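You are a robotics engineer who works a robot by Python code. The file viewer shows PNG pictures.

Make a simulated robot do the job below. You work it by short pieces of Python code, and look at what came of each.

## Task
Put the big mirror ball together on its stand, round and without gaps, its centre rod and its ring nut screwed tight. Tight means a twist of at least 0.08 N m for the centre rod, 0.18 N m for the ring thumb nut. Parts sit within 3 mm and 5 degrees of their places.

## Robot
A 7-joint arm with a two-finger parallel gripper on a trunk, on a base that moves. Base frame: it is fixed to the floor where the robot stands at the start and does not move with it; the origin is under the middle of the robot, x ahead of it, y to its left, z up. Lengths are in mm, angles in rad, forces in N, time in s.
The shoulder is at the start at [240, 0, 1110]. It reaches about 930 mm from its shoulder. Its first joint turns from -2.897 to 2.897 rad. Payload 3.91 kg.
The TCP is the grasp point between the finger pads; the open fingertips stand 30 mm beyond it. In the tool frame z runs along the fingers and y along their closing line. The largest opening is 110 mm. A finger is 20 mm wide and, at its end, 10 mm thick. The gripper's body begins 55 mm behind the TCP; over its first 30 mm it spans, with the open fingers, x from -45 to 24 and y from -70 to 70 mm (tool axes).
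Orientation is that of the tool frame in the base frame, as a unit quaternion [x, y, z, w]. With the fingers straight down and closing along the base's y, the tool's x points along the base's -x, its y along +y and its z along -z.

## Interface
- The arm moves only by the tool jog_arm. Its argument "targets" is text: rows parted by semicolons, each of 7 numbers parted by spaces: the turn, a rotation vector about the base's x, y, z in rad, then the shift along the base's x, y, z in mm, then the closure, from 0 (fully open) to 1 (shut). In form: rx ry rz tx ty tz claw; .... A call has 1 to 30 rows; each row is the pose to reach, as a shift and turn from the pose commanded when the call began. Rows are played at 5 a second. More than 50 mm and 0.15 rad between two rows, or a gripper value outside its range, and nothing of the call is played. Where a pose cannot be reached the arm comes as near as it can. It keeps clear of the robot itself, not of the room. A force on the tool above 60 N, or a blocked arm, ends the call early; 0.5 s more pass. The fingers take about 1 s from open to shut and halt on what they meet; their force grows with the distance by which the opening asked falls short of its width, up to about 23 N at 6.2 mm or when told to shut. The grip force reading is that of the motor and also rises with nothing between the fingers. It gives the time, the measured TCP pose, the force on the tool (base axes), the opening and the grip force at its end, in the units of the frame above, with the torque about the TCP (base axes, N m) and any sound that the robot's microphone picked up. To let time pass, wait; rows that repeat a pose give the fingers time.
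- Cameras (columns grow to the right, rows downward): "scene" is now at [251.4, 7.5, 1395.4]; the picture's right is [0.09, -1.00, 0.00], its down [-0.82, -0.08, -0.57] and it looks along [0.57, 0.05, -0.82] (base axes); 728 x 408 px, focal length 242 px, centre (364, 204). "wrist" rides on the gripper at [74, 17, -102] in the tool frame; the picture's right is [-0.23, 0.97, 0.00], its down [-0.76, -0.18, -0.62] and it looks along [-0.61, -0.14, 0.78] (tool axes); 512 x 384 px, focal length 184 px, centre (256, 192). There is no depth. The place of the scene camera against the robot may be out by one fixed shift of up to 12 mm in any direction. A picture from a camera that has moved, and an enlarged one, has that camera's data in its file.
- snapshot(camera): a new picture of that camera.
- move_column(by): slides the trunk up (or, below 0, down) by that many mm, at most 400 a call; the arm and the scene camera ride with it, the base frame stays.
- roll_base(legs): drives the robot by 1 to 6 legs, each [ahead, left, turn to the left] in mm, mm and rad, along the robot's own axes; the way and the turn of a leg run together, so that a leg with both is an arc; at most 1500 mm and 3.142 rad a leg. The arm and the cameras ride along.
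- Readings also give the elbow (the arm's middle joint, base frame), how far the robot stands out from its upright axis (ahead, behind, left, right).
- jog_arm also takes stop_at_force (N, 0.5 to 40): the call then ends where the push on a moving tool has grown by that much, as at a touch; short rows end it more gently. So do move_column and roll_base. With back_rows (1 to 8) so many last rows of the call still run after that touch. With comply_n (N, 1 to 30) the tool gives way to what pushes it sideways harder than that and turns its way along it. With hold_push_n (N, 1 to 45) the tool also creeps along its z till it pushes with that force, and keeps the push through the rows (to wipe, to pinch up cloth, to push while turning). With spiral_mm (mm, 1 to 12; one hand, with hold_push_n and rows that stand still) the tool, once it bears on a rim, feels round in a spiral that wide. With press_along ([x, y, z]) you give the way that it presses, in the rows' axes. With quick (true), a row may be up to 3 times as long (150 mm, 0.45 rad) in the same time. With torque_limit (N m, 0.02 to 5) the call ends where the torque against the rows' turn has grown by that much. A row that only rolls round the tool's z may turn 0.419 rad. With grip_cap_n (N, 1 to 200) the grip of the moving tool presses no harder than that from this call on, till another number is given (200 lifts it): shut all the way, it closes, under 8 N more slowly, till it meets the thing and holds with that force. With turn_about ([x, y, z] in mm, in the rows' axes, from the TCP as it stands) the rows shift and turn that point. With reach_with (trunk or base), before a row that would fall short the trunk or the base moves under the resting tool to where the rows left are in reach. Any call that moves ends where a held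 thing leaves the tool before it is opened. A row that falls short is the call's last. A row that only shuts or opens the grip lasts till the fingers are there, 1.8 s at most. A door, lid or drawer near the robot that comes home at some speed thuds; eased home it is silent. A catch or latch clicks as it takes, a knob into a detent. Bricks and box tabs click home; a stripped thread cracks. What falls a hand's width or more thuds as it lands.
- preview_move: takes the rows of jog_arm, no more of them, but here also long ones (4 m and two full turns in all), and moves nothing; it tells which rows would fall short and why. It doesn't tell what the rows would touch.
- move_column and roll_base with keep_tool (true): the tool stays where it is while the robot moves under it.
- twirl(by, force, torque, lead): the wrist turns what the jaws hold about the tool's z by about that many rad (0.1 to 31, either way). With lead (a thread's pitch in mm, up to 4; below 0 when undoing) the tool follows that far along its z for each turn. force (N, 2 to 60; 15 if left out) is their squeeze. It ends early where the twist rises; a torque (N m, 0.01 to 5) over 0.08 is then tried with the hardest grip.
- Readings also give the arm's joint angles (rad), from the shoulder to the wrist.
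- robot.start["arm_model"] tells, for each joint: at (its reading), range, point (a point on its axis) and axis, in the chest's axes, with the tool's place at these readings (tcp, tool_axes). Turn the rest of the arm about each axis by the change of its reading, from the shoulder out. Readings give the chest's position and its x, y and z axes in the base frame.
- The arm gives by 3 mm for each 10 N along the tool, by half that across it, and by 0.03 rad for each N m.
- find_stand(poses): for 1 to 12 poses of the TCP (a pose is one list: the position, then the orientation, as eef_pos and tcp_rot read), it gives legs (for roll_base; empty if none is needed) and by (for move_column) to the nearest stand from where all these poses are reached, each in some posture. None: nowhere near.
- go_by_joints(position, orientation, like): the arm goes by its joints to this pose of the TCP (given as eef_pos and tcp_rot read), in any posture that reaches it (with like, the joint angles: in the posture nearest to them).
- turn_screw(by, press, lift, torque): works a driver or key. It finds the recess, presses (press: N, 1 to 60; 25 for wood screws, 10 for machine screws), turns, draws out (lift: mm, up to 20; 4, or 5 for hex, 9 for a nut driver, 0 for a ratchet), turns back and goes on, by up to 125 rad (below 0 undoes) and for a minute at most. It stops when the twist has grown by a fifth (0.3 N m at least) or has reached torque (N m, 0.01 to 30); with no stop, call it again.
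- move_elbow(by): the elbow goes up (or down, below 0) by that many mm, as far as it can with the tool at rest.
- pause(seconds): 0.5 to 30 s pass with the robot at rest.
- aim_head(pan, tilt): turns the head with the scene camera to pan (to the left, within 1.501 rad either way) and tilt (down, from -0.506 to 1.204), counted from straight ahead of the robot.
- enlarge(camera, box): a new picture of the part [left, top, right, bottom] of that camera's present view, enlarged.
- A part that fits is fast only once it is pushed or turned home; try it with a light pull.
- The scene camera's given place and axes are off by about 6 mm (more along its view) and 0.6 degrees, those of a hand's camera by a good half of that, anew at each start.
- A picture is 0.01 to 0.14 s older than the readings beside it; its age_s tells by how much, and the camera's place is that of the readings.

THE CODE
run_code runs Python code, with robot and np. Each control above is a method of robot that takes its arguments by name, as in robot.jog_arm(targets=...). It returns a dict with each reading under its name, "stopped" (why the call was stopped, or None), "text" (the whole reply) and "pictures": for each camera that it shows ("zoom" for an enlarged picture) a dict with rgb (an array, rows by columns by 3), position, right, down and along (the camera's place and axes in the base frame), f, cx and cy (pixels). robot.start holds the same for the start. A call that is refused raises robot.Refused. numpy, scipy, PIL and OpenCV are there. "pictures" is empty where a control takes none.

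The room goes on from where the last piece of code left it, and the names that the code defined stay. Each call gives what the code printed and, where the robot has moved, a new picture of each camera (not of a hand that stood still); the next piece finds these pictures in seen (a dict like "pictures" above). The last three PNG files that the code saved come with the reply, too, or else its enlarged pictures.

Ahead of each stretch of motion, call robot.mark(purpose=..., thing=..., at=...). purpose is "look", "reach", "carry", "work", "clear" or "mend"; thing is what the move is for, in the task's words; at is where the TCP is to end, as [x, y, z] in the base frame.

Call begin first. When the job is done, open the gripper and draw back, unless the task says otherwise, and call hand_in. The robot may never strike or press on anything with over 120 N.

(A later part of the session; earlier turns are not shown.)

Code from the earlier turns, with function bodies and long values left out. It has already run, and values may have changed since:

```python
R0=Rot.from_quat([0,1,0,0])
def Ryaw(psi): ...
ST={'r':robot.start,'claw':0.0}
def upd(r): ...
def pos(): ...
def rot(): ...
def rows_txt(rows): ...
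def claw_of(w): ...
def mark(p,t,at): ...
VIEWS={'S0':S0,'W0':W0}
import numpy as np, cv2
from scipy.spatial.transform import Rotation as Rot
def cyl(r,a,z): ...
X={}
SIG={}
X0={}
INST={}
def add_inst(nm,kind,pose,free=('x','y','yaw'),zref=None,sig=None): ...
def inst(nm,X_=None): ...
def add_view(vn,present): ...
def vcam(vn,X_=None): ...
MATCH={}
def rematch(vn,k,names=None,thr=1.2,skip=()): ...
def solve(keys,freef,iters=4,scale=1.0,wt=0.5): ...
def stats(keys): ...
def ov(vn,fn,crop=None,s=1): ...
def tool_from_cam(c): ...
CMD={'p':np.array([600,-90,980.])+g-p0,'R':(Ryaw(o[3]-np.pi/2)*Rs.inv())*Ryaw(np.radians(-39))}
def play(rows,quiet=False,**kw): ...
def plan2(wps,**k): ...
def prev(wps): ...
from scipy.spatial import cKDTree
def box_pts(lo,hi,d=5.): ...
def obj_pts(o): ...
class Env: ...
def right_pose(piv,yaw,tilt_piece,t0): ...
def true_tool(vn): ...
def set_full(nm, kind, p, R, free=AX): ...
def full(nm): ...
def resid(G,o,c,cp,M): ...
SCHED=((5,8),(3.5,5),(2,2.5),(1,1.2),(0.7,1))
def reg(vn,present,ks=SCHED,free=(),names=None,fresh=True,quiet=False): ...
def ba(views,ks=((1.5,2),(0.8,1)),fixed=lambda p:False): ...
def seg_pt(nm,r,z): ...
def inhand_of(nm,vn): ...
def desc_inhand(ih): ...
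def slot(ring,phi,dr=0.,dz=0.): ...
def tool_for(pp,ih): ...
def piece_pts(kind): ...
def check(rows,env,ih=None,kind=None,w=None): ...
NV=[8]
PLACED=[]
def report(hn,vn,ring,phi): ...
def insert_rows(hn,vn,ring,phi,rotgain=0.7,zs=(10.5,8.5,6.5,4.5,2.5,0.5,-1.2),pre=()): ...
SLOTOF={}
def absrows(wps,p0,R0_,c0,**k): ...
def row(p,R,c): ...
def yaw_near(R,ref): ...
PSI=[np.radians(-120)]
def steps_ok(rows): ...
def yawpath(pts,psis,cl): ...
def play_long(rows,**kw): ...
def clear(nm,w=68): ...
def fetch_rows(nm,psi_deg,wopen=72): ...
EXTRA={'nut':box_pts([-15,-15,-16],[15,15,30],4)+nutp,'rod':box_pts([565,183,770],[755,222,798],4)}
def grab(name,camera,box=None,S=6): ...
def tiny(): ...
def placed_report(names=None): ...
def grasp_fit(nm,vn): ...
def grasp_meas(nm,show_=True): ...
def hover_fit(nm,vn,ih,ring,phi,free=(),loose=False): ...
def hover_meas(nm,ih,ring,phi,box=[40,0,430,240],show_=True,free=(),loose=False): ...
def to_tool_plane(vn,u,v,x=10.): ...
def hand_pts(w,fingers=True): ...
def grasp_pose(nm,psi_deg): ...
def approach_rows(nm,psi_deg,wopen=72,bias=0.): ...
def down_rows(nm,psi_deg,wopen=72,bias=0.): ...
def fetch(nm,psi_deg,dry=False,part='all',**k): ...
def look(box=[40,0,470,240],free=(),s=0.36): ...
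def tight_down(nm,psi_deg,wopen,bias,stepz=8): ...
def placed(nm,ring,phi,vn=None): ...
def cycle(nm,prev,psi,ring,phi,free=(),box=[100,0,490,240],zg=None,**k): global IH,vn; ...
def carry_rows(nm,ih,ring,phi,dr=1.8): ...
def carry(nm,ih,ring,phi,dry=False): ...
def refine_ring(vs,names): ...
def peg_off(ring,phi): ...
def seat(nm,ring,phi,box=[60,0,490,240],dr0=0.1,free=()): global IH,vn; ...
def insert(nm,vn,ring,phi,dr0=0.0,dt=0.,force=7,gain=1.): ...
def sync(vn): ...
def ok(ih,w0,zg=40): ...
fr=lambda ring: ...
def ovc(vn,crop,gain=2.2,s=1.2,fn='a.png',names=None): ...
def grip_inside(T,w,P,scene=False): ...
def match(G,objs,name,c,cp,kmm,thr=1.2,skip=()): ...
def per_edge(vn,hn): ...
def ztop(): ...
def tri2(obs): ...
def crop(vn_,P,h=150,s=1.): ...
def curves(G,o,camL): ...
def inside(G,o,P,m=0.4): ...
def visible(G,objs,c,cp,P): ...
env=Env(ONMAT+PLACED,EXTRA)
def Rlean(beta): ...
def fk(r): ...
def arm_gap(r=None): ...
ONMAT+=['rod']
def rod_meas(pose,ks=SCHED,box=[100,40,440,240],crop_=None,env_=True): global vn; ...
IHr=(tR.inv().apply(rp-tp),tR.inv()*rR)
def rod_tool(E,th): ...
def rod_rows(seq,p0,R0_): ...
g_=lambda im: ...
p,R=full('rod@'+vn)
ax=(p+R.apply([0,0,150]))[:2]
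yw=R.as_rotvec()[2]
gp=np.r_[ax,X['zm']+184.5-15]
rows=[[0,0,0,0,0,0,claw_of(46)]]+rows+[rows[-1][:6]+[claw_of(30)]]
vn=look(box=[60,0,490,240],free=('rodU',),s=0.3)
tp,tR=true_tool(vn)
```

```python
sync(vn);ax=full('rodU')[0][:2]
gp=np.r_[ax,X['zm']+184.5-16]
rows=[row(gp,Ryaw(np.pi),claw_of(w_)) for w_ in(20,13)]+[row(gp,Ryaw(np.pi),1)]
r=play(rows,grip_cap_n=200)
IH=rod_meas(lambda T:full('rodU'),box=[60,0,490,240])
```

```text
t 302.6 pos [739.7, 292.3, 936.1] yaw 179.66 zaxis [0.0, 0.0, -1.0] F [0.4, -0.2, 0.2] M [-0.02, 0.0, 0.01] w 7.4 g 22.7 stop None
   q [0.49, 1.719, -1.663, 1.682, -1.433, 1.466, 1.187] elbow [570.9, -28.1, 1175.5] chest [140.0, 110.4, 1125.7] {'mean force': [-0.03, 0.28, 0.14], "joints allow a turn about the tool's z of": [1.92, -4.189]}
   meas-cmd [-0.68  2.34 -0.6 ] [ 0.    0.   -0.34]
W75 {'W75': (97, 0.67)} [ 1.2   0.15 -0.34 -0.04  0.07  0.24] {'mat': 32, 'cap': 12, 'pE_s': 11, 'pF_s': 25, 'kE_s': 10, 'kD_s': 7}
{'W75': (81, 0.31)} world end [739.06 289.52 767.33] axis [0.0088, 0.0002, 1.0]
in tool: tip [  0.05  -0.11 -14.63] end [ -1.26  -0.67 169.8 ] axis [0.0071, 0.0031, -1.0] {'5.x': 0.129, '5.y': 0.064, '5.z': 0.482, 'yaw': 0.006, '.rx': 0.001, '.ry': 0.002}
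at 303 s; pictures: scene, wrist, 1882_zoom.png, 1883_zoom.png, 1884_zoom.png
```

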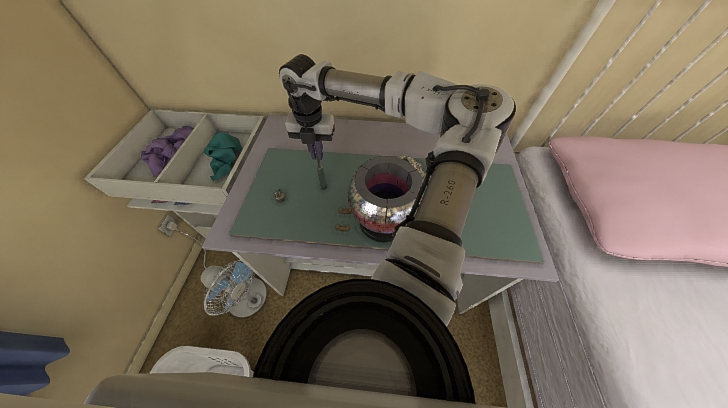

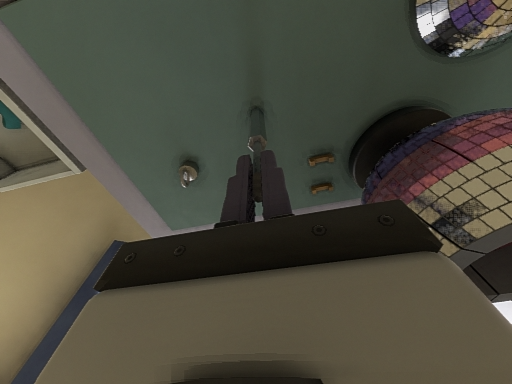

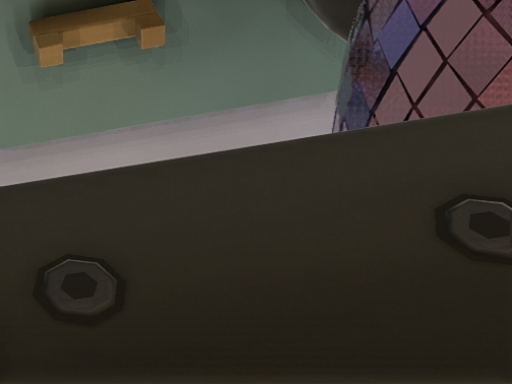

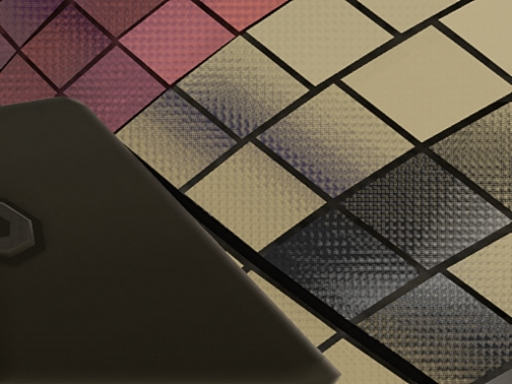

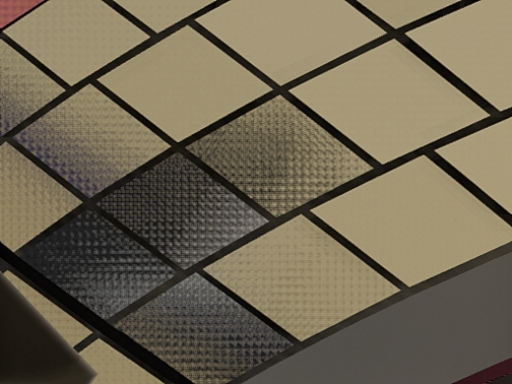

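```python
sync(vn);c=CMD['p'];sd_=inst('stud')['pose'][:3];Lr=169.8
top=sd_[2]+120+Lr+26;hov=np.r_[sd_[:2],sd_[2]+12+10+Lr]
pts=[c,np.r_[c[:2]+(sd_[:2]-c[:2])*0.12,top-20],np.r_[c[:2]+(sd_[:2]-c[:2])*0.45,top+6],np.r_[sd_[:2],top+6],hov+[0,0,30]]
ps=np.radians([-180,-118,-85,-35,-10])
rows=[row(c+[0,0,8],CMD['R'],1)];pts[0]=c+[0,0,8]
rows+=absrows(yawpath(pts,ps,[1]*5),pts[0],CMD['R'],1,step=36,astep=0.142,blend=35)
rows+=[row(hov+[0,0,z],Ryaw(ps[-1]),1) for z in(18,9,3.5,0)]
RP_=np.array([[0,0,z] for z in np.arange(0,171,3.)])
cl=[env.clr((Rot.from_rotvec(q[:3])*CMD['R']).apply(RP_)+CMD['p']+q[3:6])[0]-10 for q in rows];print(len(rows),steps_ok(rows),np.round(cl))
print(robot.preview_move(targets=rows_txt(rows[-30:]))['text'])
assert min(cl[:-5])>12
mark('carry','centre rod',hov-[0,0,12]);r=play_long(rows);PSI[0]=ps[-1]
PLACED.append('stud');SLOTOF['stud']=(-1,0)
IH0=IH
IH=rod_meas(lambda T:(T[0]+T[1].apply(IH0[0]),T[1]*IH0[1]),box=[60,0,460,240],ks=SCHED[2:])
print('end - stud top',full('rod@'+vn)[0]-sd_-[0,0,12],'true-cmd',true_tool(vn)[0]-CMD['p'])
ovc(vn,(900,350,1500,1100),gain=2.5,s=1,names=['rod@'+vn,'stud'])
```

```text
27 True [inf inf inf inf inf inf inf inf inf inf inf inf 49. 35. 25. 24. 24. 34. 42. 45. 45. 45. 37. 25. 16. 10.  7.]
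every row is in reach
t 308.4 pos [630.1, 87.7, 1035.6] yaw -10.10 zaxis [-0.004, 0.0004, -1.0] F [-0.5, -0.3, -0.8] M [0.0, -0.02, 0.01] w 7.4 g 23.0 stop None
   q [1.159, 1.742, -1.337, 2.142, -1.297, 1.672, -1.946] elbow [416.2, -201.0, 1195.8] chest [140.0, 110.5, 1126.2] {"joints allow a turn about the tool's z of": [2.793, -1.047]}
   meas-cmd [0.47 1.31 0.49] [ 0.02  0.23 -0.1 ]
W76 {'W76': (616, 0.81)} [-0.28 -1.1   0.63  0.16  0.18 -0.02] {'mat': 49, 'cap': 7, 'pA_s': 20, 'pC_s': 33, 'pB_s': 16, 'pE_s': 23, 'pF_s': 21, 'kF_s': 24, 'kE_s': 35, 'kA_s': 18, 'kB_s': 29, 'kC_s': 14, 'kD_s': 15, 'gB_s': 14, 'gA_s': 69, 'gE_s': 62, 'gC_s': 47, 'gF_s': 73, 'gD_s': 47}
{'W76': (78, 0.13)} world end [628.9   85.52 867.83] axis [0.0034, 0.0003, 1.0]
in tool: tip [  0.19  -0.06 -15.66] end [ -0.5   -0.37 168.77] axis [0.0037, 0.0017, -1.0] {'6.x': 0.144, '6.y': 0.078, '6.z': 0.599, 'yaw': 0.006, '.rx': 0.001, '.ry': 0.002}
end - stud top [-0.73 -0.87 12.52] true-cmd [-0.01 -0.76  1.49]
at 308 s; pictures: scene, wrist, a.png
```

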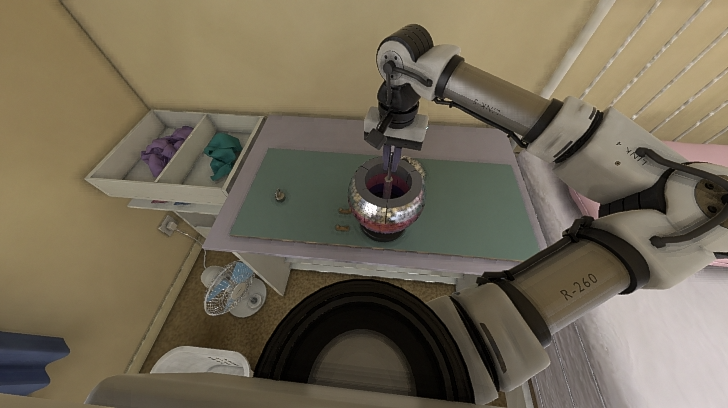

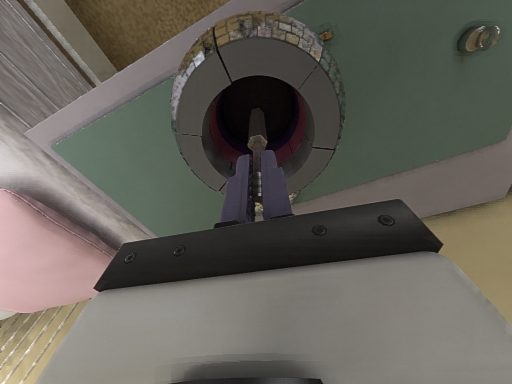

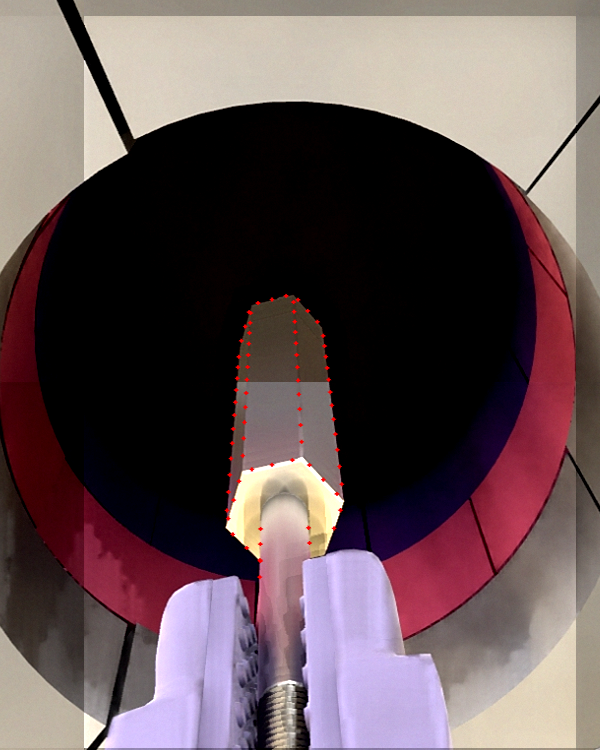

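```python
reg(vn,None,ks=SCHED[3:],names=[n for n in VIEWS[vn]['present'] if '@' not in n],free=fr(2),fresh=False,quiet=True)
tp,tR=true_tool(vn);e=tp+tR.apply(IH[0])-sd_-[0,0,12];a=(tR*IH[1]).apply([0,0,1]);print(e,a)
dv=np.cross(a,[0,0,1])*0.8;D=Rot.from_rotvec(dv);sh=-e*[1,1,0]-(D.apply(tR.apply(IH[0]))-tR.apply(IH[0]))
z_hover=pos()[2];z_stud_touch=z_hover-e[2]
rows=[list(dv)+list(sh+[0,0,z-e[2]])+[1] for z in(9,6,3.5,1.5,0,-1.2,-2.4,-3.6,-4.8,-6,-7.2)]
mark('carry','centre rod',tp+sh-[0,0,e[2]+2]);r=play(rows,stop_at_force=4)
print('depth past the stud top',z_stud_touch-pos()[2])
IH=rod_meas(lambda T:(T[0]+T[1].apply(IH[0]),T[1]*IH[1]),box=[60,0,460,240],ks=SCHED[2:]);tiny()
print('end - stud top',full('rod@'+vn)[0]-sd_-[0,0,12])
```

```text
[-0.5  -0.8  12.36] [0. 0. 1.]
t 310.3 pos [628.3, 89.1, 1025.1] yaw -10.10 zaxis [-0.002, 0.0002, -1.0] F [-0.1, -0.1, 0.6] M [-0.04, -0.01, 0.0] w 7.4 g 22.8 stop stopped in row 7: the force on the tool changed by as much as was asked; the commanded pose now lies on the row's line, as far along as the tool got
   q [1.154, 1.73, -1.361, 2.155, -1.321, 1.656, -1.936] elbow [412.7, -200.2, 1191.3] chest [139.9, 110.5, 1126.2] {"joints allow a turn about the tool's z of": [3.142, -1.047], 'stopped in row 7': "the force on the tool changed by as much as was asked; the commanded pose now lies on the row's line, as far along as the tool got"}
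   meas-cmd [0. 0. 0.] [0. 0. 0.]
depth past the stud top -1.8586373482299905
W77 {'W77': (594, 0.61)} [ 0.32 -1.34  0.33  0.15  0.16  0.  ] {'mat': 45, 'pA_s': 15, 'pC_s': 33, 'pB_s': 16, 'pE_s': 21, 'pF_s': 22, 'kF_s': 24, 'kE_s': 34, 'kA_s': 17, 'kB_s': 33, 'kC_s': 15, 'kD_s': 12, 'gB_s': 14, 'gA_s': 72, 'gE_s': 64, 'gC_s': 46, 'gF_s': 68, 'gD_s': 43}
{'W77': (80, 0.26)} world end [628.8   88.16 855.36] axis [0.0028, 0.0004, 1.0]
in tool: tip [ -0.13  -0.14 -14.99] end [ -0.68  -0.41 169.44] axis [0.003, 0.0015, -1.0] {'7.x': 0.136, '7.y': 0.077, '7.z': 0.575, 'yaw': 0.006, '.rx': 0.001, '.ry': 0.002}
end - stud top [-0.83  1.77  0.04]
at 310 s; pictures: scene, wrist
```

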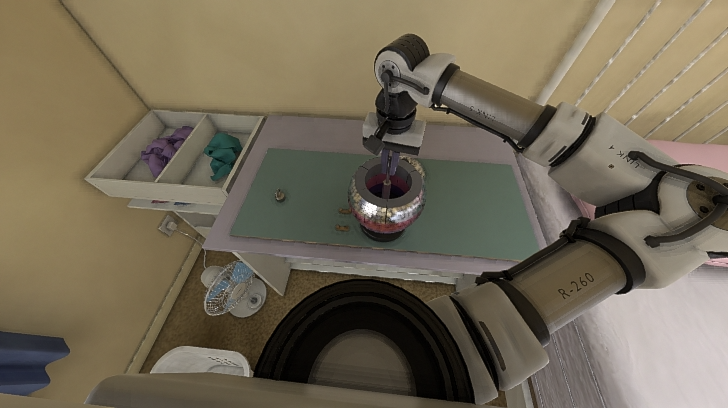

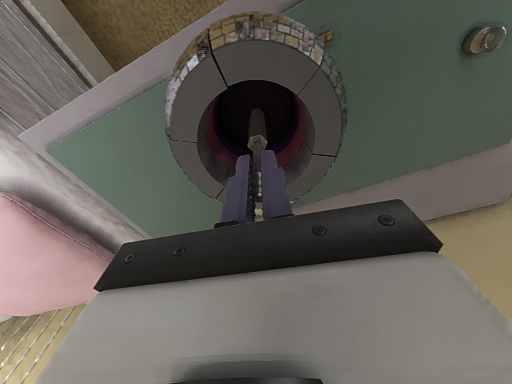

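```python
def rod_state():
    global IH
    IH=rod_meas(lambda T:(T[0]+T[1].apply(IH[0]),T[1]*IH[1]),box=[60,0,460,240],ks=SCHED[2:]);tiny()
    e=full('rod@'+vn)[0]-sd_-[0,0,12];print('end - stud top',e);return e
e=full('rod@'+vn)[0]-sd_-[0,0,12]
rows=[[0,0,0,-e[0]*f_,-e[1]*f_,z,1] for f_,z in[(0.6,0.8),(1,0.8),(1,0),(1,-1),(1,-2),(1,-3),(1,-4),(1,-5),(1,-6)]]
r=play(rows,stop_at_force=4);e=rod_state()
```

```text
t 312.9 pos [629.2, 88.4, 1018.4] yaw -9.98 zaxis [-0.0058, 0.0025, -1.0] F [-4.2, 0.1, -1.5] M [0.04, -0.01, -0.02] w 7.4 g 23.3 stop stopped in row 9: the force on the tool changed by as much as was asked; the commanded pose now lies on the row's line, as far along as the tool got
   q [1.157, 1.721, -1.377, 2.155, -1.335, 1.651, -1.943] elbow [417.8, -198.7, 1188.0] chest [139.8, 110.5, 1126.2] {"joints allow a turn about the tool's z of": [3.316, -1.047], 'stopped in row 9': "the force on the tool changed by as much as was asked; the commanded pose now lies on the row's line, as far along as the tool got"}
   meas-cmd [0. 0. 0.] [0. 0. 0.]
W78 {'W78': (580, 0.68)} [ 0.64 -1.21  0.84  0.18  0.18 -0.12] {'mat': 44, 'pA_s': 12, 'pC_s': 33, 'pB_s': 16, 'pE_s': 23, 'pF_s': 18, 'kF_s': 25, 'kE_s': 34, 'kA_s': 18, 'kB_s': 31, 'kC_s': 14, 'kD_s': 12, 'gB_s': 11, 'gA_s': 65, 'gE_s': 63, 'gC_s': 48, 'gF_s': 70, 'gD_s': 43}
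{'W78': (78, 0.28)} world end [629.72  86.73 848.61] axis [0.0026, -0.001, 1.0]
in tool: tip [ -0.03  -0.18 -14.86] end [ -1.14  -0.29 169.57] axis [0.006, 0.0006, -1.0] {'8.x': 0.135, '8.y': 0.076, '8.z': 0.57, 'yaw': 0.006, '.rx': 0.001, '.ry': 0.002}
end - stud top [ 0.09  0.34 -6.71]
at 313 s; pictures: scene, wrist
```

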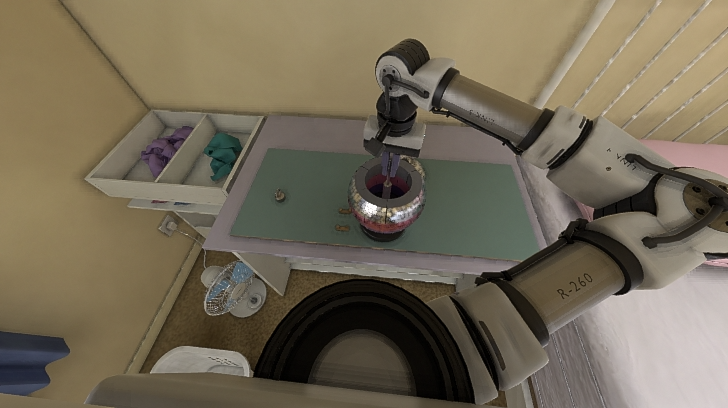

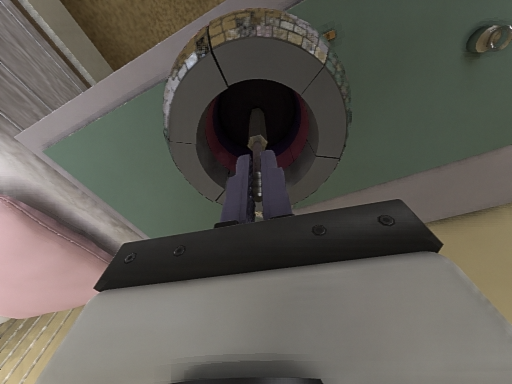

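```python
mark('work','centre rod',pos()+[-0.5,0,-5])
r=play([[0,0,0,-0.5,0,-0.4,1]])
r=upd(robot.twirl(by=12.6,force=20,torque=0.12,lead=1.25));print(r['text'])
CMD['p']=pos();CMD['R']=rot();ST['claw']=claw_of(r['gripper_width'])
def rod_height():
    global vn
    vn='W%d'%NV[0];NV[0]+=1;c=grab(vn,'wrist',[60,0,460,240]);base=ONMAT+PLACED
    add_inst('rodS','rod',[sd_[0],sd_[1],RZ[0],0,0,0],('z','yaw'),sig=dict(z=5,yaw=3));add_view(vn,base+['rodS'])
    reg(vn,None,ks=SCHED[1:],names=base,fresh=False,quiet=True);best=None
    for y0 in np.radians([0,15,30,45]):
        X['rodS.yaw']=X0['rodS.yaw']=y0;X['rodS.z']=RZ[0]
        for k_,sc in SCHED[1:]:
            rematch(vn,k_,['rodS']);solve([(vn,'rodS')],lambda p:p.startswith('rodS.'),scale=sc,wt=1)
        r_=resid(X,inst('rodS'),c,vcam(vn),MATCH[vn,'rodS']);s_=(np.abs(r_)<1).sum()
        if best is None or s_>best[0]: best=(s_,X['rodS.z'],X['rodS.yaw'],len(r_))
    X['rodS.z'],X['rodS.yaw']=best[1:3];RZ[0]=best[1]
    tp,tR=true_tool(vn);print('rod end over plate %.2f  hex angle %.1f  inliers %d/%d'%(best[1]-sd_[2],np.degrees(best[2])%60,best[0],best[3]),'tcp-axis',tp-sd_,tR.apply([0,0,1]).round(4).tolist())
    ovc(vn,(950,550,1450,1250),gain=1.8,s=0.7,names=['rodS'])
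RZ=[sd_[2]+3];rod_height()
```

```text
t 313.1 pos [629.2, 88.4, 1018.4] yaw -9.98 zaxis [-0.006, 0.0005, -1.0] F [-4.3, 0.0, -2.5] M [0.02, -0.01, 0.03] w 7.4 g 22.8 stop None
   q [1.157, 1.721, -1.377, 2.155, -1.335, 1.651, -1.943] elbow [417.8, -198.7, 1188.0] chest [139.8, 110.5, 1126.2] {"joints allow a turn about the tool's z of": [3.316, -1.047]}
   meas-cmd [0.5 0.  0.4] [-0.11  0.01  0.  ]
time: 358.7
eef_pos: [630.0, 88.6, 1015.2]
tcp_rot: [0.105, 0.994, 0.0, -0.004]
wrist_force: [-0.5, 0.9, 1.0]
mean force: [0.21, -0.02, -0.25]
moment: [0.0, -0.02, 0.02]
gripper_width: 14.5
grip_force: 0.1
joint angles: [1.121, 1.571, -1.297, 2.152, -1.41, 1.803, -1.876]
elbow: [425.6, -198.9, 1133.0]
trunk travel left (down, up): [-640.0, 43.0]
robot x, y, heading: [-2.1, 112.5, 0.001]
stands out: [681.0, 340.0, 340.0, 379.0]
chest position: [139.3, 109.6, 1124.2]
chest axes: [[1.0, 0.002, 0.0], [-0.002, 1.0, 0.0], [0.0, 0.0, 1.0]]
head pan, tilt: [0.093, 0.967]
fingers rolled: 12.601
strokes: 6
rod end over plate 2.70  hex angle 47.0  inliers 30/101 tcp-axis [  0.46   0.31 172.65] [-0.0126, 0.0032, -0.9999]
at 359 s; pictures: scene, wrist, a.png
```

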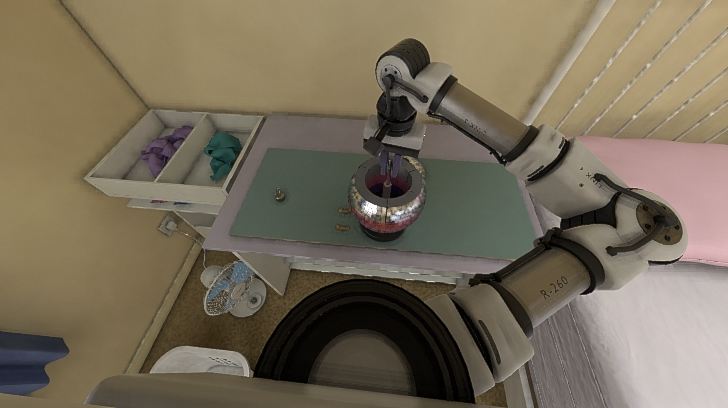

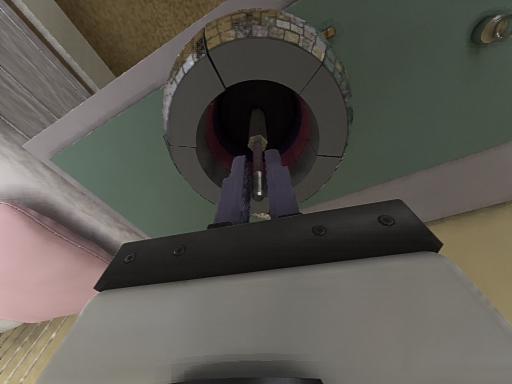

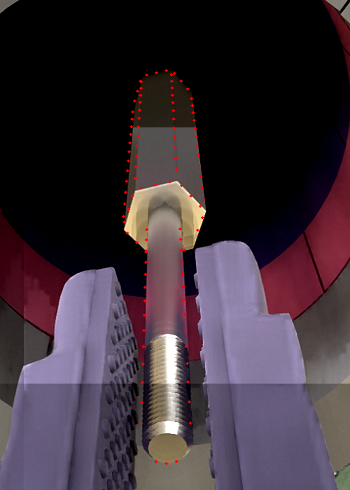

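```python
mark('work','centre rod',pos()+[0,0,-2.7])
r=upd(robot.twirl(by=22,force=20,torque=0.12,lead=1.25));print({k:v for k,v in r.items() if k not in robot.start and k!='pictures'},r['stopped'],r['eef_pos'],r['time'],r['gripper_width'],r['joint angles'],r['elbow']);print(r['text'][-400:])
CMD['p']=pos();CMD['R']=rot();ST['claw']=claw_of(r['gripper_width'])
RZ[0]-=2.5;rod_height()
```

```text
{'mean force': [0.19, -0.14, 0.0], 'fingers rolled': 12.846, 'strokes': 6} it turns too hard, or the strokes slip, at about 0.08 N m [627.8, 86.9, 1013.2] 408.2 14.0 [1.169, 1.772, -1.401, 2.154, -1.302, 1.595, 1.709] [408.0, -200.9, 1195.3]
]
elbow: [408.0, -200.9, 1195.3]
trunk travel left (down, up): [-637.0, 46.0]
robot x, y, heading: [-2.1, 112.5, 0.001]
stands out: [698.0, 340.0, 340.0, 379.0]
chest position: [140.1, 111.5, 1120.6]
chest axes: [[1.0, 0.002, 0.0], [-0.002, 1.0, 0.0], [0.0, 0.0, 1.0]]
head pan, tilt: [0.093, 0.967]
fingers rolled: 12.846
strokes: 6
stopped: it turns too hard, or the strokes slip, at about 0.08 N m
rod end over plate 0.08  hex angle 7.4  inliers 25/100 tcp-axis [  0.06   0.15 170.32] [-0.0038, 0.0026, -1.0]
at 408 s; pictures: scene, wrist, a.png
```

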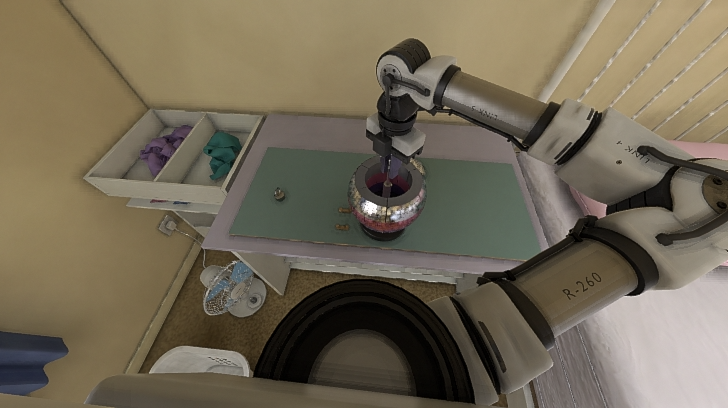

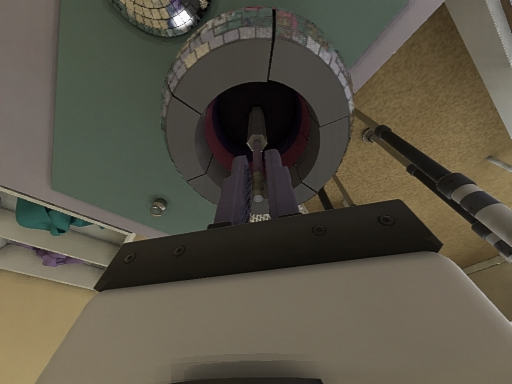

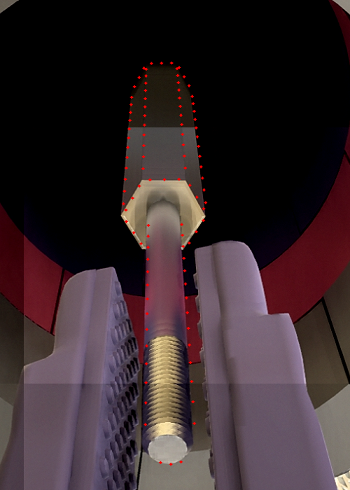

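```python
INST['rodS']['free']=('x','y','z','yaw')
for k_,sc in SCHED[1:]:
    rematch(vn,k_,['rodS']);solve([(vn,'rodS')],lambda p:p.startswith('rodS.'),scale=sc,wt=1)
ro=inst('rodS')['pose'].copy();print(ro[:3]-sd_,np.degrees(ro[3])%60,stats([(vn,'rodS')]))
tp,tR=true_tool(vn);ps0=yaw_near(tR,np.radians(-220));print(np.degrees(ps0),tp-ro[:3])
def Rhex(psi,al): return Rot.from_rotvec([0,0,psi])*Rot.from_rotvec([0,np.radians(al),0])*R0
def hex_pose(psi,al,dz=0): 
    R=Rhex(psi,al);return np.r_[ro[:2],sd_[2]+100-7+dz]-R.apply([1.5,0,22]),R
ha=np.degrees(ro[3])%60
shaft=cyl(4.,*np.meshgrid(np.linspace(0,6.28,10),np.arange(102,185.5,2.))).reshape(-1,3)+np.r_[ro[:2],sd_[2]]
envB=Env([n for n in PLACED if n!='stud']);trS=cKDTree(shaft)
for ps in(ha-90-120,ha-90):
    p,R=hex_pose(np.radians(ps),27);print(ps,p,R.apply([0,0,-1]),R.apply([1,0,0]),envB.clr(R.apply(hand_pts(32))+p),trS.query(R.apply(hand_pts(32,False))+p)[0].min())
    prev([(hex_pose(np.radians(ps),27,60)[0],R,.7),(p,R,.7),hex_pose(np.radians(ps-30),27)+(.7,)])
tiny()
```

```text
[0.29 0.28 0.19] 5.300093261130344 {'W80': (100, 0.33)}
-220.18880465356708 [ -0.23  -0.12 170.13]
-204.69990673886966 [619.63  91.4  955.23] [-0.41  0.19  0.89] [ 0.81 -0.37  0.45] (14.0, 'gE_s') 9.175379361575896
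every row is in reach
-84.69990673886966 [630.96  75.39 955.23] [ 0.04 -0.45  0.89] [-0.08  0.89  0.45] (13.5, 'gB_s') 9.174893250842207
every row is in reach
at 408 s; pictures: scene, wrist
```

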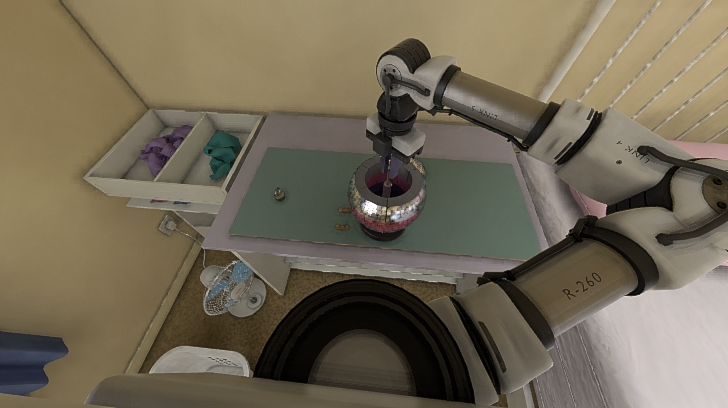

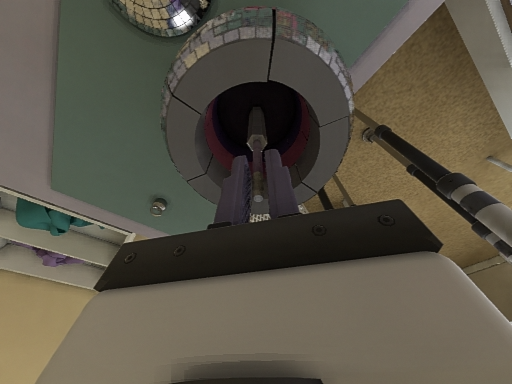

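```python
sync(vn);psH=np.radians(ha-210);pH,RH=hex_pose(psH,27)
rows=[row(CMD['p'],CMD['R'],claw_of(36))]+plan2([(hex_pose(psH,27,55)[0],RH,claw_of(36))],c0=claw_of(36),step=8,astep=0.09)
rows+=[row(hex_pose(psH,27,dz)[0],RH,claw_of(36)) for dz in(48,38,29,23,20)]
print([a[0] for a in check(rows,envB)],[round(trS.query((Rot.from_rotvec(q[:3])*CMD['R']).apply(hand_pts(36))+CMD['p']+q[3:6])[0].min()) for q in rows])
mark('reach','centre rod',pH);r=play(rows);arm_gap()
def rod_look(crop_=(900,500,1500,1300)):
    global vn
    vn='W%d'%NV[0];NV[0]+=1;c=grab(vn,'wrist',[60,0,460,260]);base=ONMAT+PLACED;add_view(vn,base+['rodS'])
    reg(vn,None,ks=SCHED[1:],names=base,fresh=False,quiet=True)
    INST['rodS']['free']=('x','y','yaw');SIG['rodS.x']=SIG['rodS.y']=1.
    for k_,sc in SCHED[1:]:
        rematch(vn,k_,['rodS']);solve([(vn,'rodS')],lambda p:p.startswith('rodS.'),scale=sc,wt=1)
    o=inst('rodS')['pose'];tp,tR=true_tool(vn);print('rod',o[:3]-sd_,'hex %.1f'%(np.degrees(o[3])%60),stats([(vn,'rodS')]),'true-cmd',tp-CMD['p'],np.degrees((tR*CMD['R'].inv()).as_rotvec()))
    ovc(vn,crop_,gain=1.8,s=0.6,names=['rodS']);return o.copy()
ro=rod_look()
```

```text
[31.5, 31.1, 30.5, 30.1, 29.9, 29.8, 29.9, 29.9, 29.8, 27.1, 25.6, 21.8, 19.0, 18.2] [14, 14, 13, 13, 13, 13, 14, 14, 14, 14, 14, 14, 14, 13]
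t 411.8 pos [619.3, 92.8, 974.4] yaw 155.89 zaxis [0.4108, -0.1832, -0.8931] F [0.4, -0.1, -0.6] M [-0.03, -0.02, 0.01] w 36.2 g 0.1 stop None
   q [1.196, 1.829, -1.529, 2.489, -1.845, 1.471, 1.773] elbow [400.4, -200.6, 1212.4] chest [140.1, 111.5, 1120.6] {"joints allow a turn about the tool's z of": [1.396, -3.142]}
   meas-cmd [-0.33  1.4  -0.83] [0.14 0.23 0.61]
axis-to-ball: upper arm, elbow, forearm [326, 291, 195] elbow [ 400. -199. 1214.] wrist [ 535.  132. 1156.]
rod [0.31 0.27 0.19] hex 5.3 {'W81': (87, 0.42)} true-cmd [-0.53  0.47 -0.78] [-0.08  0.22  0.32]
at 412 s; pictures: scene, wrist, a.png
```

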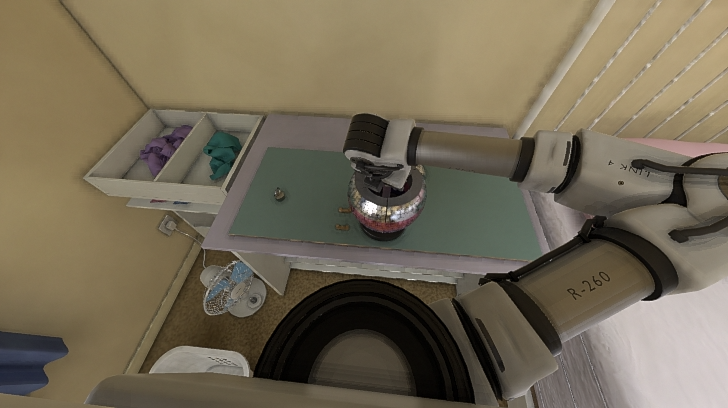

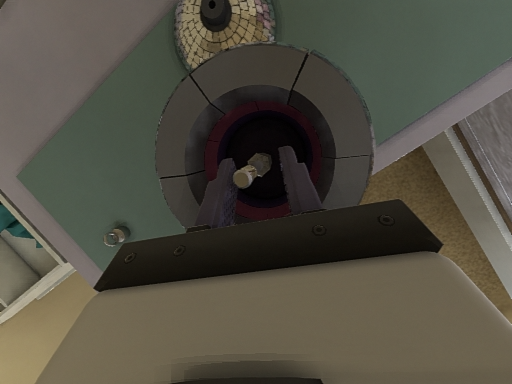

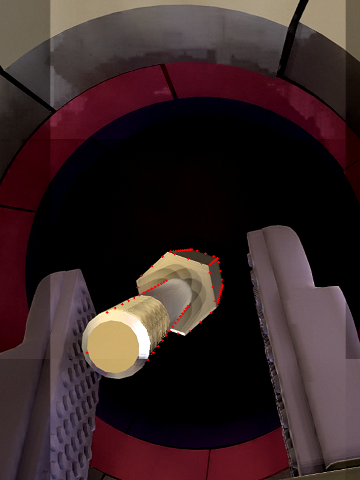

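```python
sync(vn);pH,RH=hex_pose(psH,27)
rows=[row(pH+[0,0,z],RH,claw_of(w_)) for z,w_ in[(13,36),(7,32),(2,27),(0,24)]]+[row(pH,RH,1)]*3
r=play(rows,grip_cap_n=200)
def axis_torque(r):
    F=np.array(r.get('mean force',r['wrist_force']));d=rot().apply([-1.5,0,-22]);return r['moment'][2]+np.cross(d,F)[2]/1000
print(axis_torque(r))
```

```text
t 413.8 pos [619.7, 93.1, 955.7] yaw 155.24 zaxis [0.4132, -0.186, -0.8914] F [0.6, 3.6, -0.1] M [-0.04, -0.03, 0.0] w 16.8 g 22.7 stop None
   q [1.185, 1.806, -1.592, 2.496, -1.911, 1.459, 1.803] elbow [405.1, -200.9, 1206.1] chest [140.1, 111.7, 1120.6] {'mean force': [0.63, 2.48, -0.02], "joints allow a turn about the tool's z of": [1.396, -4.887]}
   meas-cmd [0.05 1.71 0.47] [ 0.21 -0.04  0.05]
-0.02848741001467924
at 414 s; pictures: scene, wrist
```

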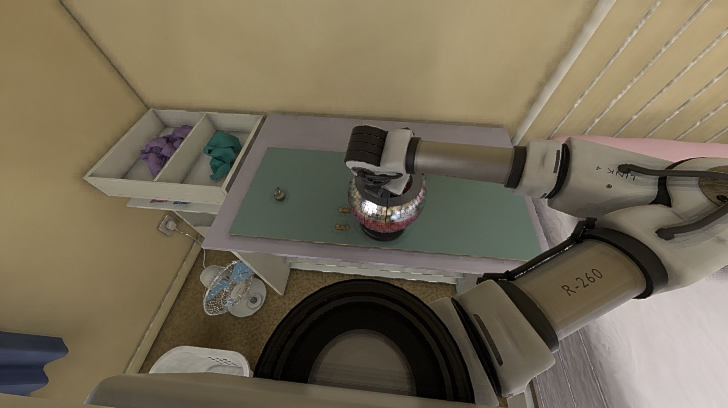

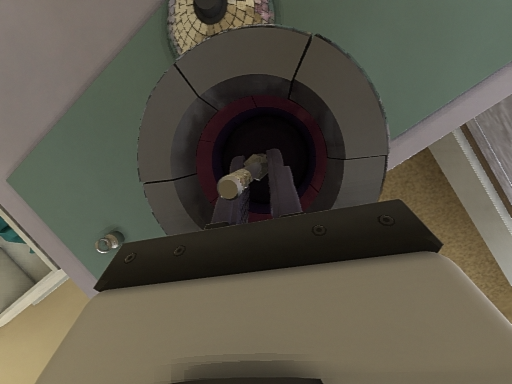

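```python
def turn_rows(degs,sh=(0,0,0)):
    d=CMD['R'].apply([-1.5,0,-22])*[1,1,0]
    return [[0,0,-np.radians(a)]+list(Rot.from_rotvec([0,0,-np.radians(a)]).apply(d)-d+np.array(sh))+[1] for a in degs]
mark('work','centre rod',CMD['p'])
r=play(turn_rows(np.r_[np.arange(1,13,1.),12,12],(0.1,0.35,0)),torque_limit=0.14);print(axis_torque(r))
```

```text
t 418.3 pos [620.7, 95.1, 955.6] yaw 143.47 zaxis [0.3635, -0.2695, -0.8918] F [-1.3, -0.1, -0.2] M [0.03, -0.02, 0.12] w 16.8 g 23.0 stop None
   q [1.103, 1.813, -1.6, 2.454, -1.868, 1.562, 2.021] elbow [428.7, -186.5, 1209.7] chest [140.2, 111.5, 1120.6] {'mean force': [-1.77, -0.09, 0.19], "joints allow a turn about the tool's z of": [1.047, -5.061]}
   meas-cmd [-0.26  1.32  0.37] [0.05 0.08 0.16]
0.13271841725184846
at 418 s; pictures: scene, wrist
```

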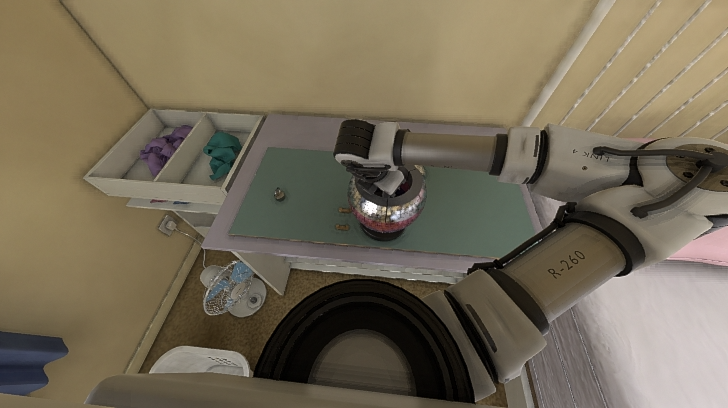

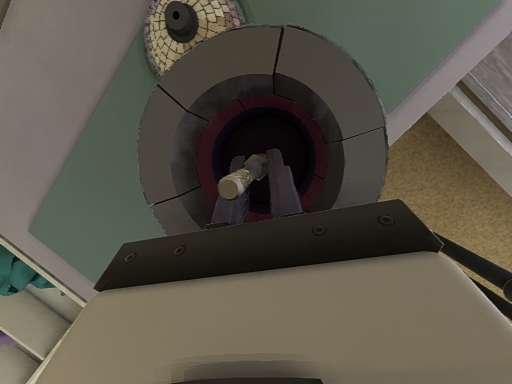

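```python
T_=[]
for i in range(4):
    r=upd(robot.pause(seconds=0.5));T_.append(axis_torque(r))
print(np.round(T_,3).tolist(),np.mean(T_))
```

```text
[0.131, 0.126, 0.112, 0.135] 0.1259169914300714
at 420 s; pictures: scene, wrist
```

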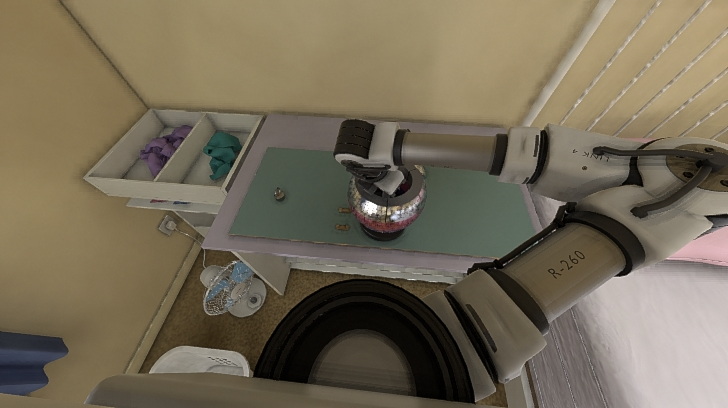

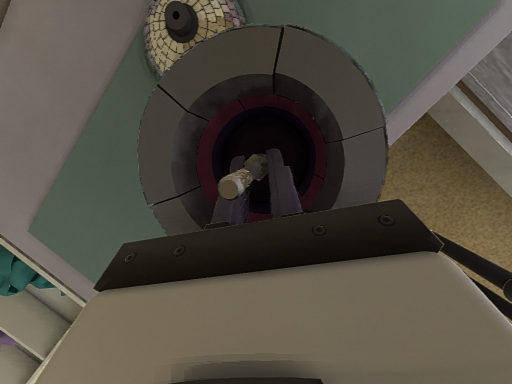

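```python
c=CMD['p'].copy();R=CMD['R'];mark('clear','centre rod',c+[0,0,120])
back=R.apply([-1,0,0])*[1,1,0]
rows=[row(c,R,claw_of(40))]+[row(c+[0,0,z]+back*b,R,claw_of(40)) for z,b in[(7,0),(18,1),(33,2),(52,3),(75,3),(100,3),(120,3)]]
r=play(rows,quiet=True)
set_full('rodS','rod',sd_,Rot.from_rotvec([0,0,np.radians(5.3-11.7)]),free=('yaw',));PLACED.remove('stud');SLOTOF.pop('stud')
vn=look(box=[60,0,460,260],free=fr(2),s=0);placed_report(fr(2))
co=inst('cap')['pose'];gpC=np.r_[co[:2],co[2]+X['cap_h']+20.5];print(gpC)
EXTRA['rodS']=np.r_[shaft,box_pts([-10,-10,0],[10,10,100],5)+sd_];env=Env([n for n in ONMAT+PLACED if n!='cap'],EXTRA)
sync(vn);c=CMD['p']
wp=[([715,62,1085],Rot.from_rotvec([0,0,np.radians(-200)])*Rot.from_rotvec([0,np.radians(10),0])*R0,claw_of(54)),(gpC+[0,0,150],Ryaw(np.pi),claw_of(54)),(gpC+[0,0,45],Ryaw(np.pi),claw_of(54))]
rows=plan2(wp,step=40,astep=0.13)+[row(gpC+[0,0,z],Ryaw(np.pi),claw_of(54)) for z in(32,25,22)]
cl=[a[0] for a in check(rows,env)];print(cl);assert min(cl)>12
mark('reach','mirror ball cap',gpC);r=play(rows);PSI[0]=-np.pi;arm_gap()
vn=look(box=[60,0,460,260],free=('cap',),s=0.3);print(inst('cap')['pose'])
```

```text
W82 {'W82': (737, 0.57)} [-0.2   1.18  0.63 -0.04  0.03 -0.02] {'mat': 38, 'cap': 77, 'pA_s': 32, 'pC_s': 30, 'pB_s': 5, 'pD_s': 24, 'pE_s': 38, 'pF_s': 27, 'kF_s': 36, 'kE_s': 27, 'kA_s': 17, 'kB_s': 29, 'kC_s': 35, 'kD_s': 35, 'gB_s': 74, 'gA_s': 66, 'gE_s': 37, 'gC_s': 33, 'gF_s': 31, 'gD_s': 46}
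true-cmd [ 0.34 -0.59  0.39] [-0.07  0.08 -0.03]
gB_s (2, -30) off [-0.48  0.2   0.  ] deg [0.   0.   0.15]
gA_s (2, -90) off [ 0.72 -0.16  0.  ] deg [-0.   -0.   -0.57]
gE_s (2, -150) off [-0.91  0.35  0.  ] deg [-0.   -0.    0.06]
gC_s (2, 150) off [ 0.86 -0.23 -0.  ] deg [ 0.    0.   -0.02]
gF_s (2, 90) off [0.02 0.78 0.  ] deg [ 0.  0. -0.]
gD_s (2, 30) off [0.06 0.66 0.  ] deg [0.   0.   0.44]
[826.97  29.02 848.67]
[22.6, 38.2, inf, inf, inf, inf, inf, inf, inf, inf, 59.9, 56.7, 55.6, 55.4]
t 426.2 pos [827.4, 32.0, 869.5] yaw 179.77 zaxis [0.0, 0.006, -1.0] F [0.6, 0.5, 0.4] M [0.0, 0.0, 0.02] w 53.6 g 0.0 stop None
   q [0.843, 1.515, -1.63, 1.405, -1.611, 1.501, 0.571] elbow [506.9, -136.1, 1101.6] chest [140.1, 111.5, 1120.8] {"joints allow a turn about the tool's z of": [2.443, -3.491]}
   meas-cmd [ 0.43  2.98 -1.17] [ 0.34 -0.   -0.23]
axis-to-ball: upper arm, elbow, forearm [217, 166, 140] elbow [ 505. -133. 1099.] wrist [ 828.   29. 1073.]
W83 {'W83': (85, 0.28)} [-0.28 -0.   -0.01  0.15  0.07  0.02] {'mat': 9, 'cap': 76}
true-cmd [-0.45  0.98 -1.77] [ 0.42  0.14 -0.19]
[826.57  30.32 776.3    0.     0.     0.  ]
at 426 s; pictures: scene, wrist, o1.png
```

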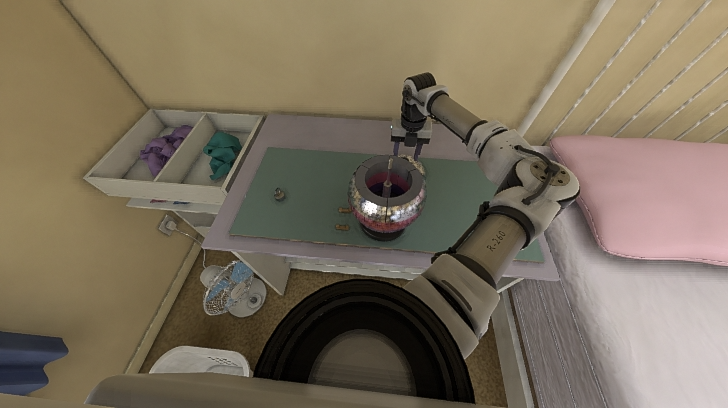

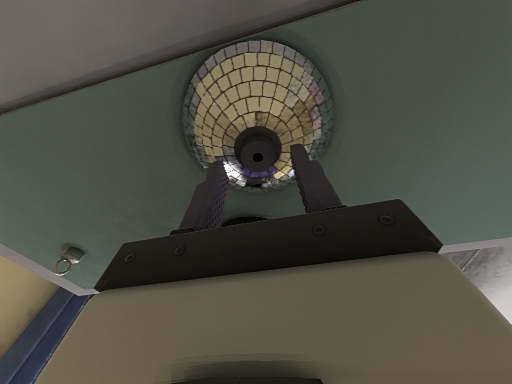

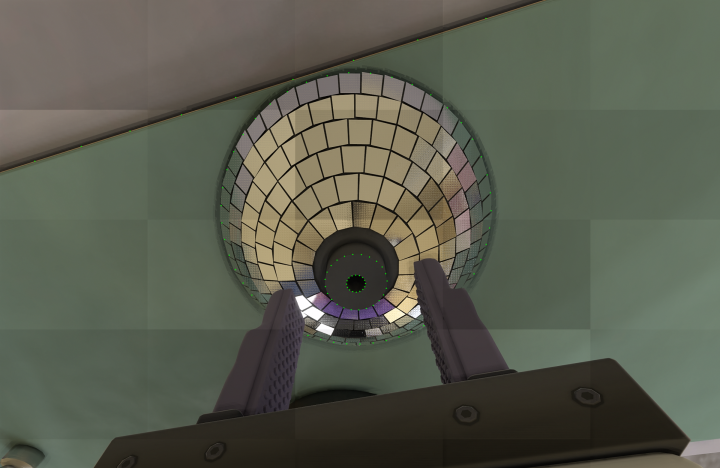

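```python
sync(vn);co=inst('cap')['pose'];gpC=np.r_[co[:2],co[2]+X['cap_h']+20.3]
mark('reach','mirror ball cap',gpC)
z0=CMD['p'][2]-gpC[2]
r=play([row(gpC+[0,0,z0*(1-t)],Ryaw(np.pi),claw_of(w_)) for t,w_ in[(.25,52),(.5,48),(.75,44),(.92,40),(1,38)]],stop_at_force=4)
r=play([[0,0,0,0,0,0,1]]*2,grip_cap_n=200)
ONMAT.remove('cap')
def cap_meas(pose,box=[60,0,460,260],s=0.3,tight=0.003,free=()):
    global vn
    vn='W%d'%NV[0];NV[0]+=1;c=grab(vn,'wrist',box);hn='cap@'+vn
    base=ONMAT+PLACED;set_full(hn,'cap',*pose(tool_from_cam(c)));add_view(vn,base+[hn])
    reg(vn,None,names=base,fresh=False,free=free)
    set_full(hn,'cap',*pose(true_tool(vn)),free=('x','y','z','rx','ry'));SIG[hn+'.rx']=SIG[hn+'.ry']=tight
    for k_,sc in SCHED[1:]:
        rematch(vn,k_,[hn]);solve([(vn,hn)],lambda p:p.startswith(hn+'.'),scale=sc,wt=1)
    ih=inhand_of(hn,vn);p,R=full(hn);print(stats([(vn,hn)]),'cap rim centre - stud',p-sd_,'axis',R.apply([0,0,1]).round(4).tolist(),'boss top in tool',ih[0]+ih[1].apply([0,0,X['cap_h']]),ih[1].apply([0,0,1]).round(4).tolist(),'true-cmd',true_tool(vn)[0]-CMD['p'])
    if s: ov(vn,'o1.png',s=s)
    else: tiny()
    return ih
IH=cap_meas(lambda T:full('cap'))
```

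```text
t 428.2 pos [827.4, 30.2, 850.7] yaw -179.89 zaxis [0.002, -0.006, -1.0] F [0.8, 1.2, -0.2] M [0.03, 0.01, 0.02] w 37.6 g 0.0 stop None
   q [0.838, 1.496, -1.655, 1.398, -1.635, 1.478, 0.565] elbow [506.1, -133.0, 1093.8] chest [140.1, 111.5, 1120.8] {"joints allow a turn about the tool's z of": [2.443, -3.491]}
   meas-cmd [ 0.83 -0.12  1.61] [-0.34 -0.11  0.11]
t 429.1 pos [827.4, 30.2, 850.7] yaw -179.89 zaxis [0.002, -0.006, -1.0] F [-1.4, 0.1, 0.0] M [0.02, 0.0, 0.03] w 29.4 g 23.4 stop None
   q [0.838, 1.496, -1.655, 1.398, -1.635, 1.478, 0.565] elbow [506.1, -133.0, 1093.8] chest [140.1, 111.5, 1120.8] {'mean force': [0.24, 0.06, 0.25], "joints allow a turn about the tool's z of": [2.443, -3.491]}
   meas-cmd [ 0.83 -0.12  1.61] [-0.34 -0.11  0.11]
W84 {'W84': (8, 0.02)} [-0.71 -0.   -0.03 -0.    0.11  0.02] {'mat': 8}
{'W84': (71, 0.37)} cap rim centre - stud [196.93 -57.2  -66.43] axis [-0.001, 0.0015, 1.0] boss top in tool [ 0.33 -0.1  21.85] [-0.0015, 0.0038, -1.0] true-cmd [-0.39 -1.04  2.13]
at 429 s; pictures: scene, wrist, o1.png
```

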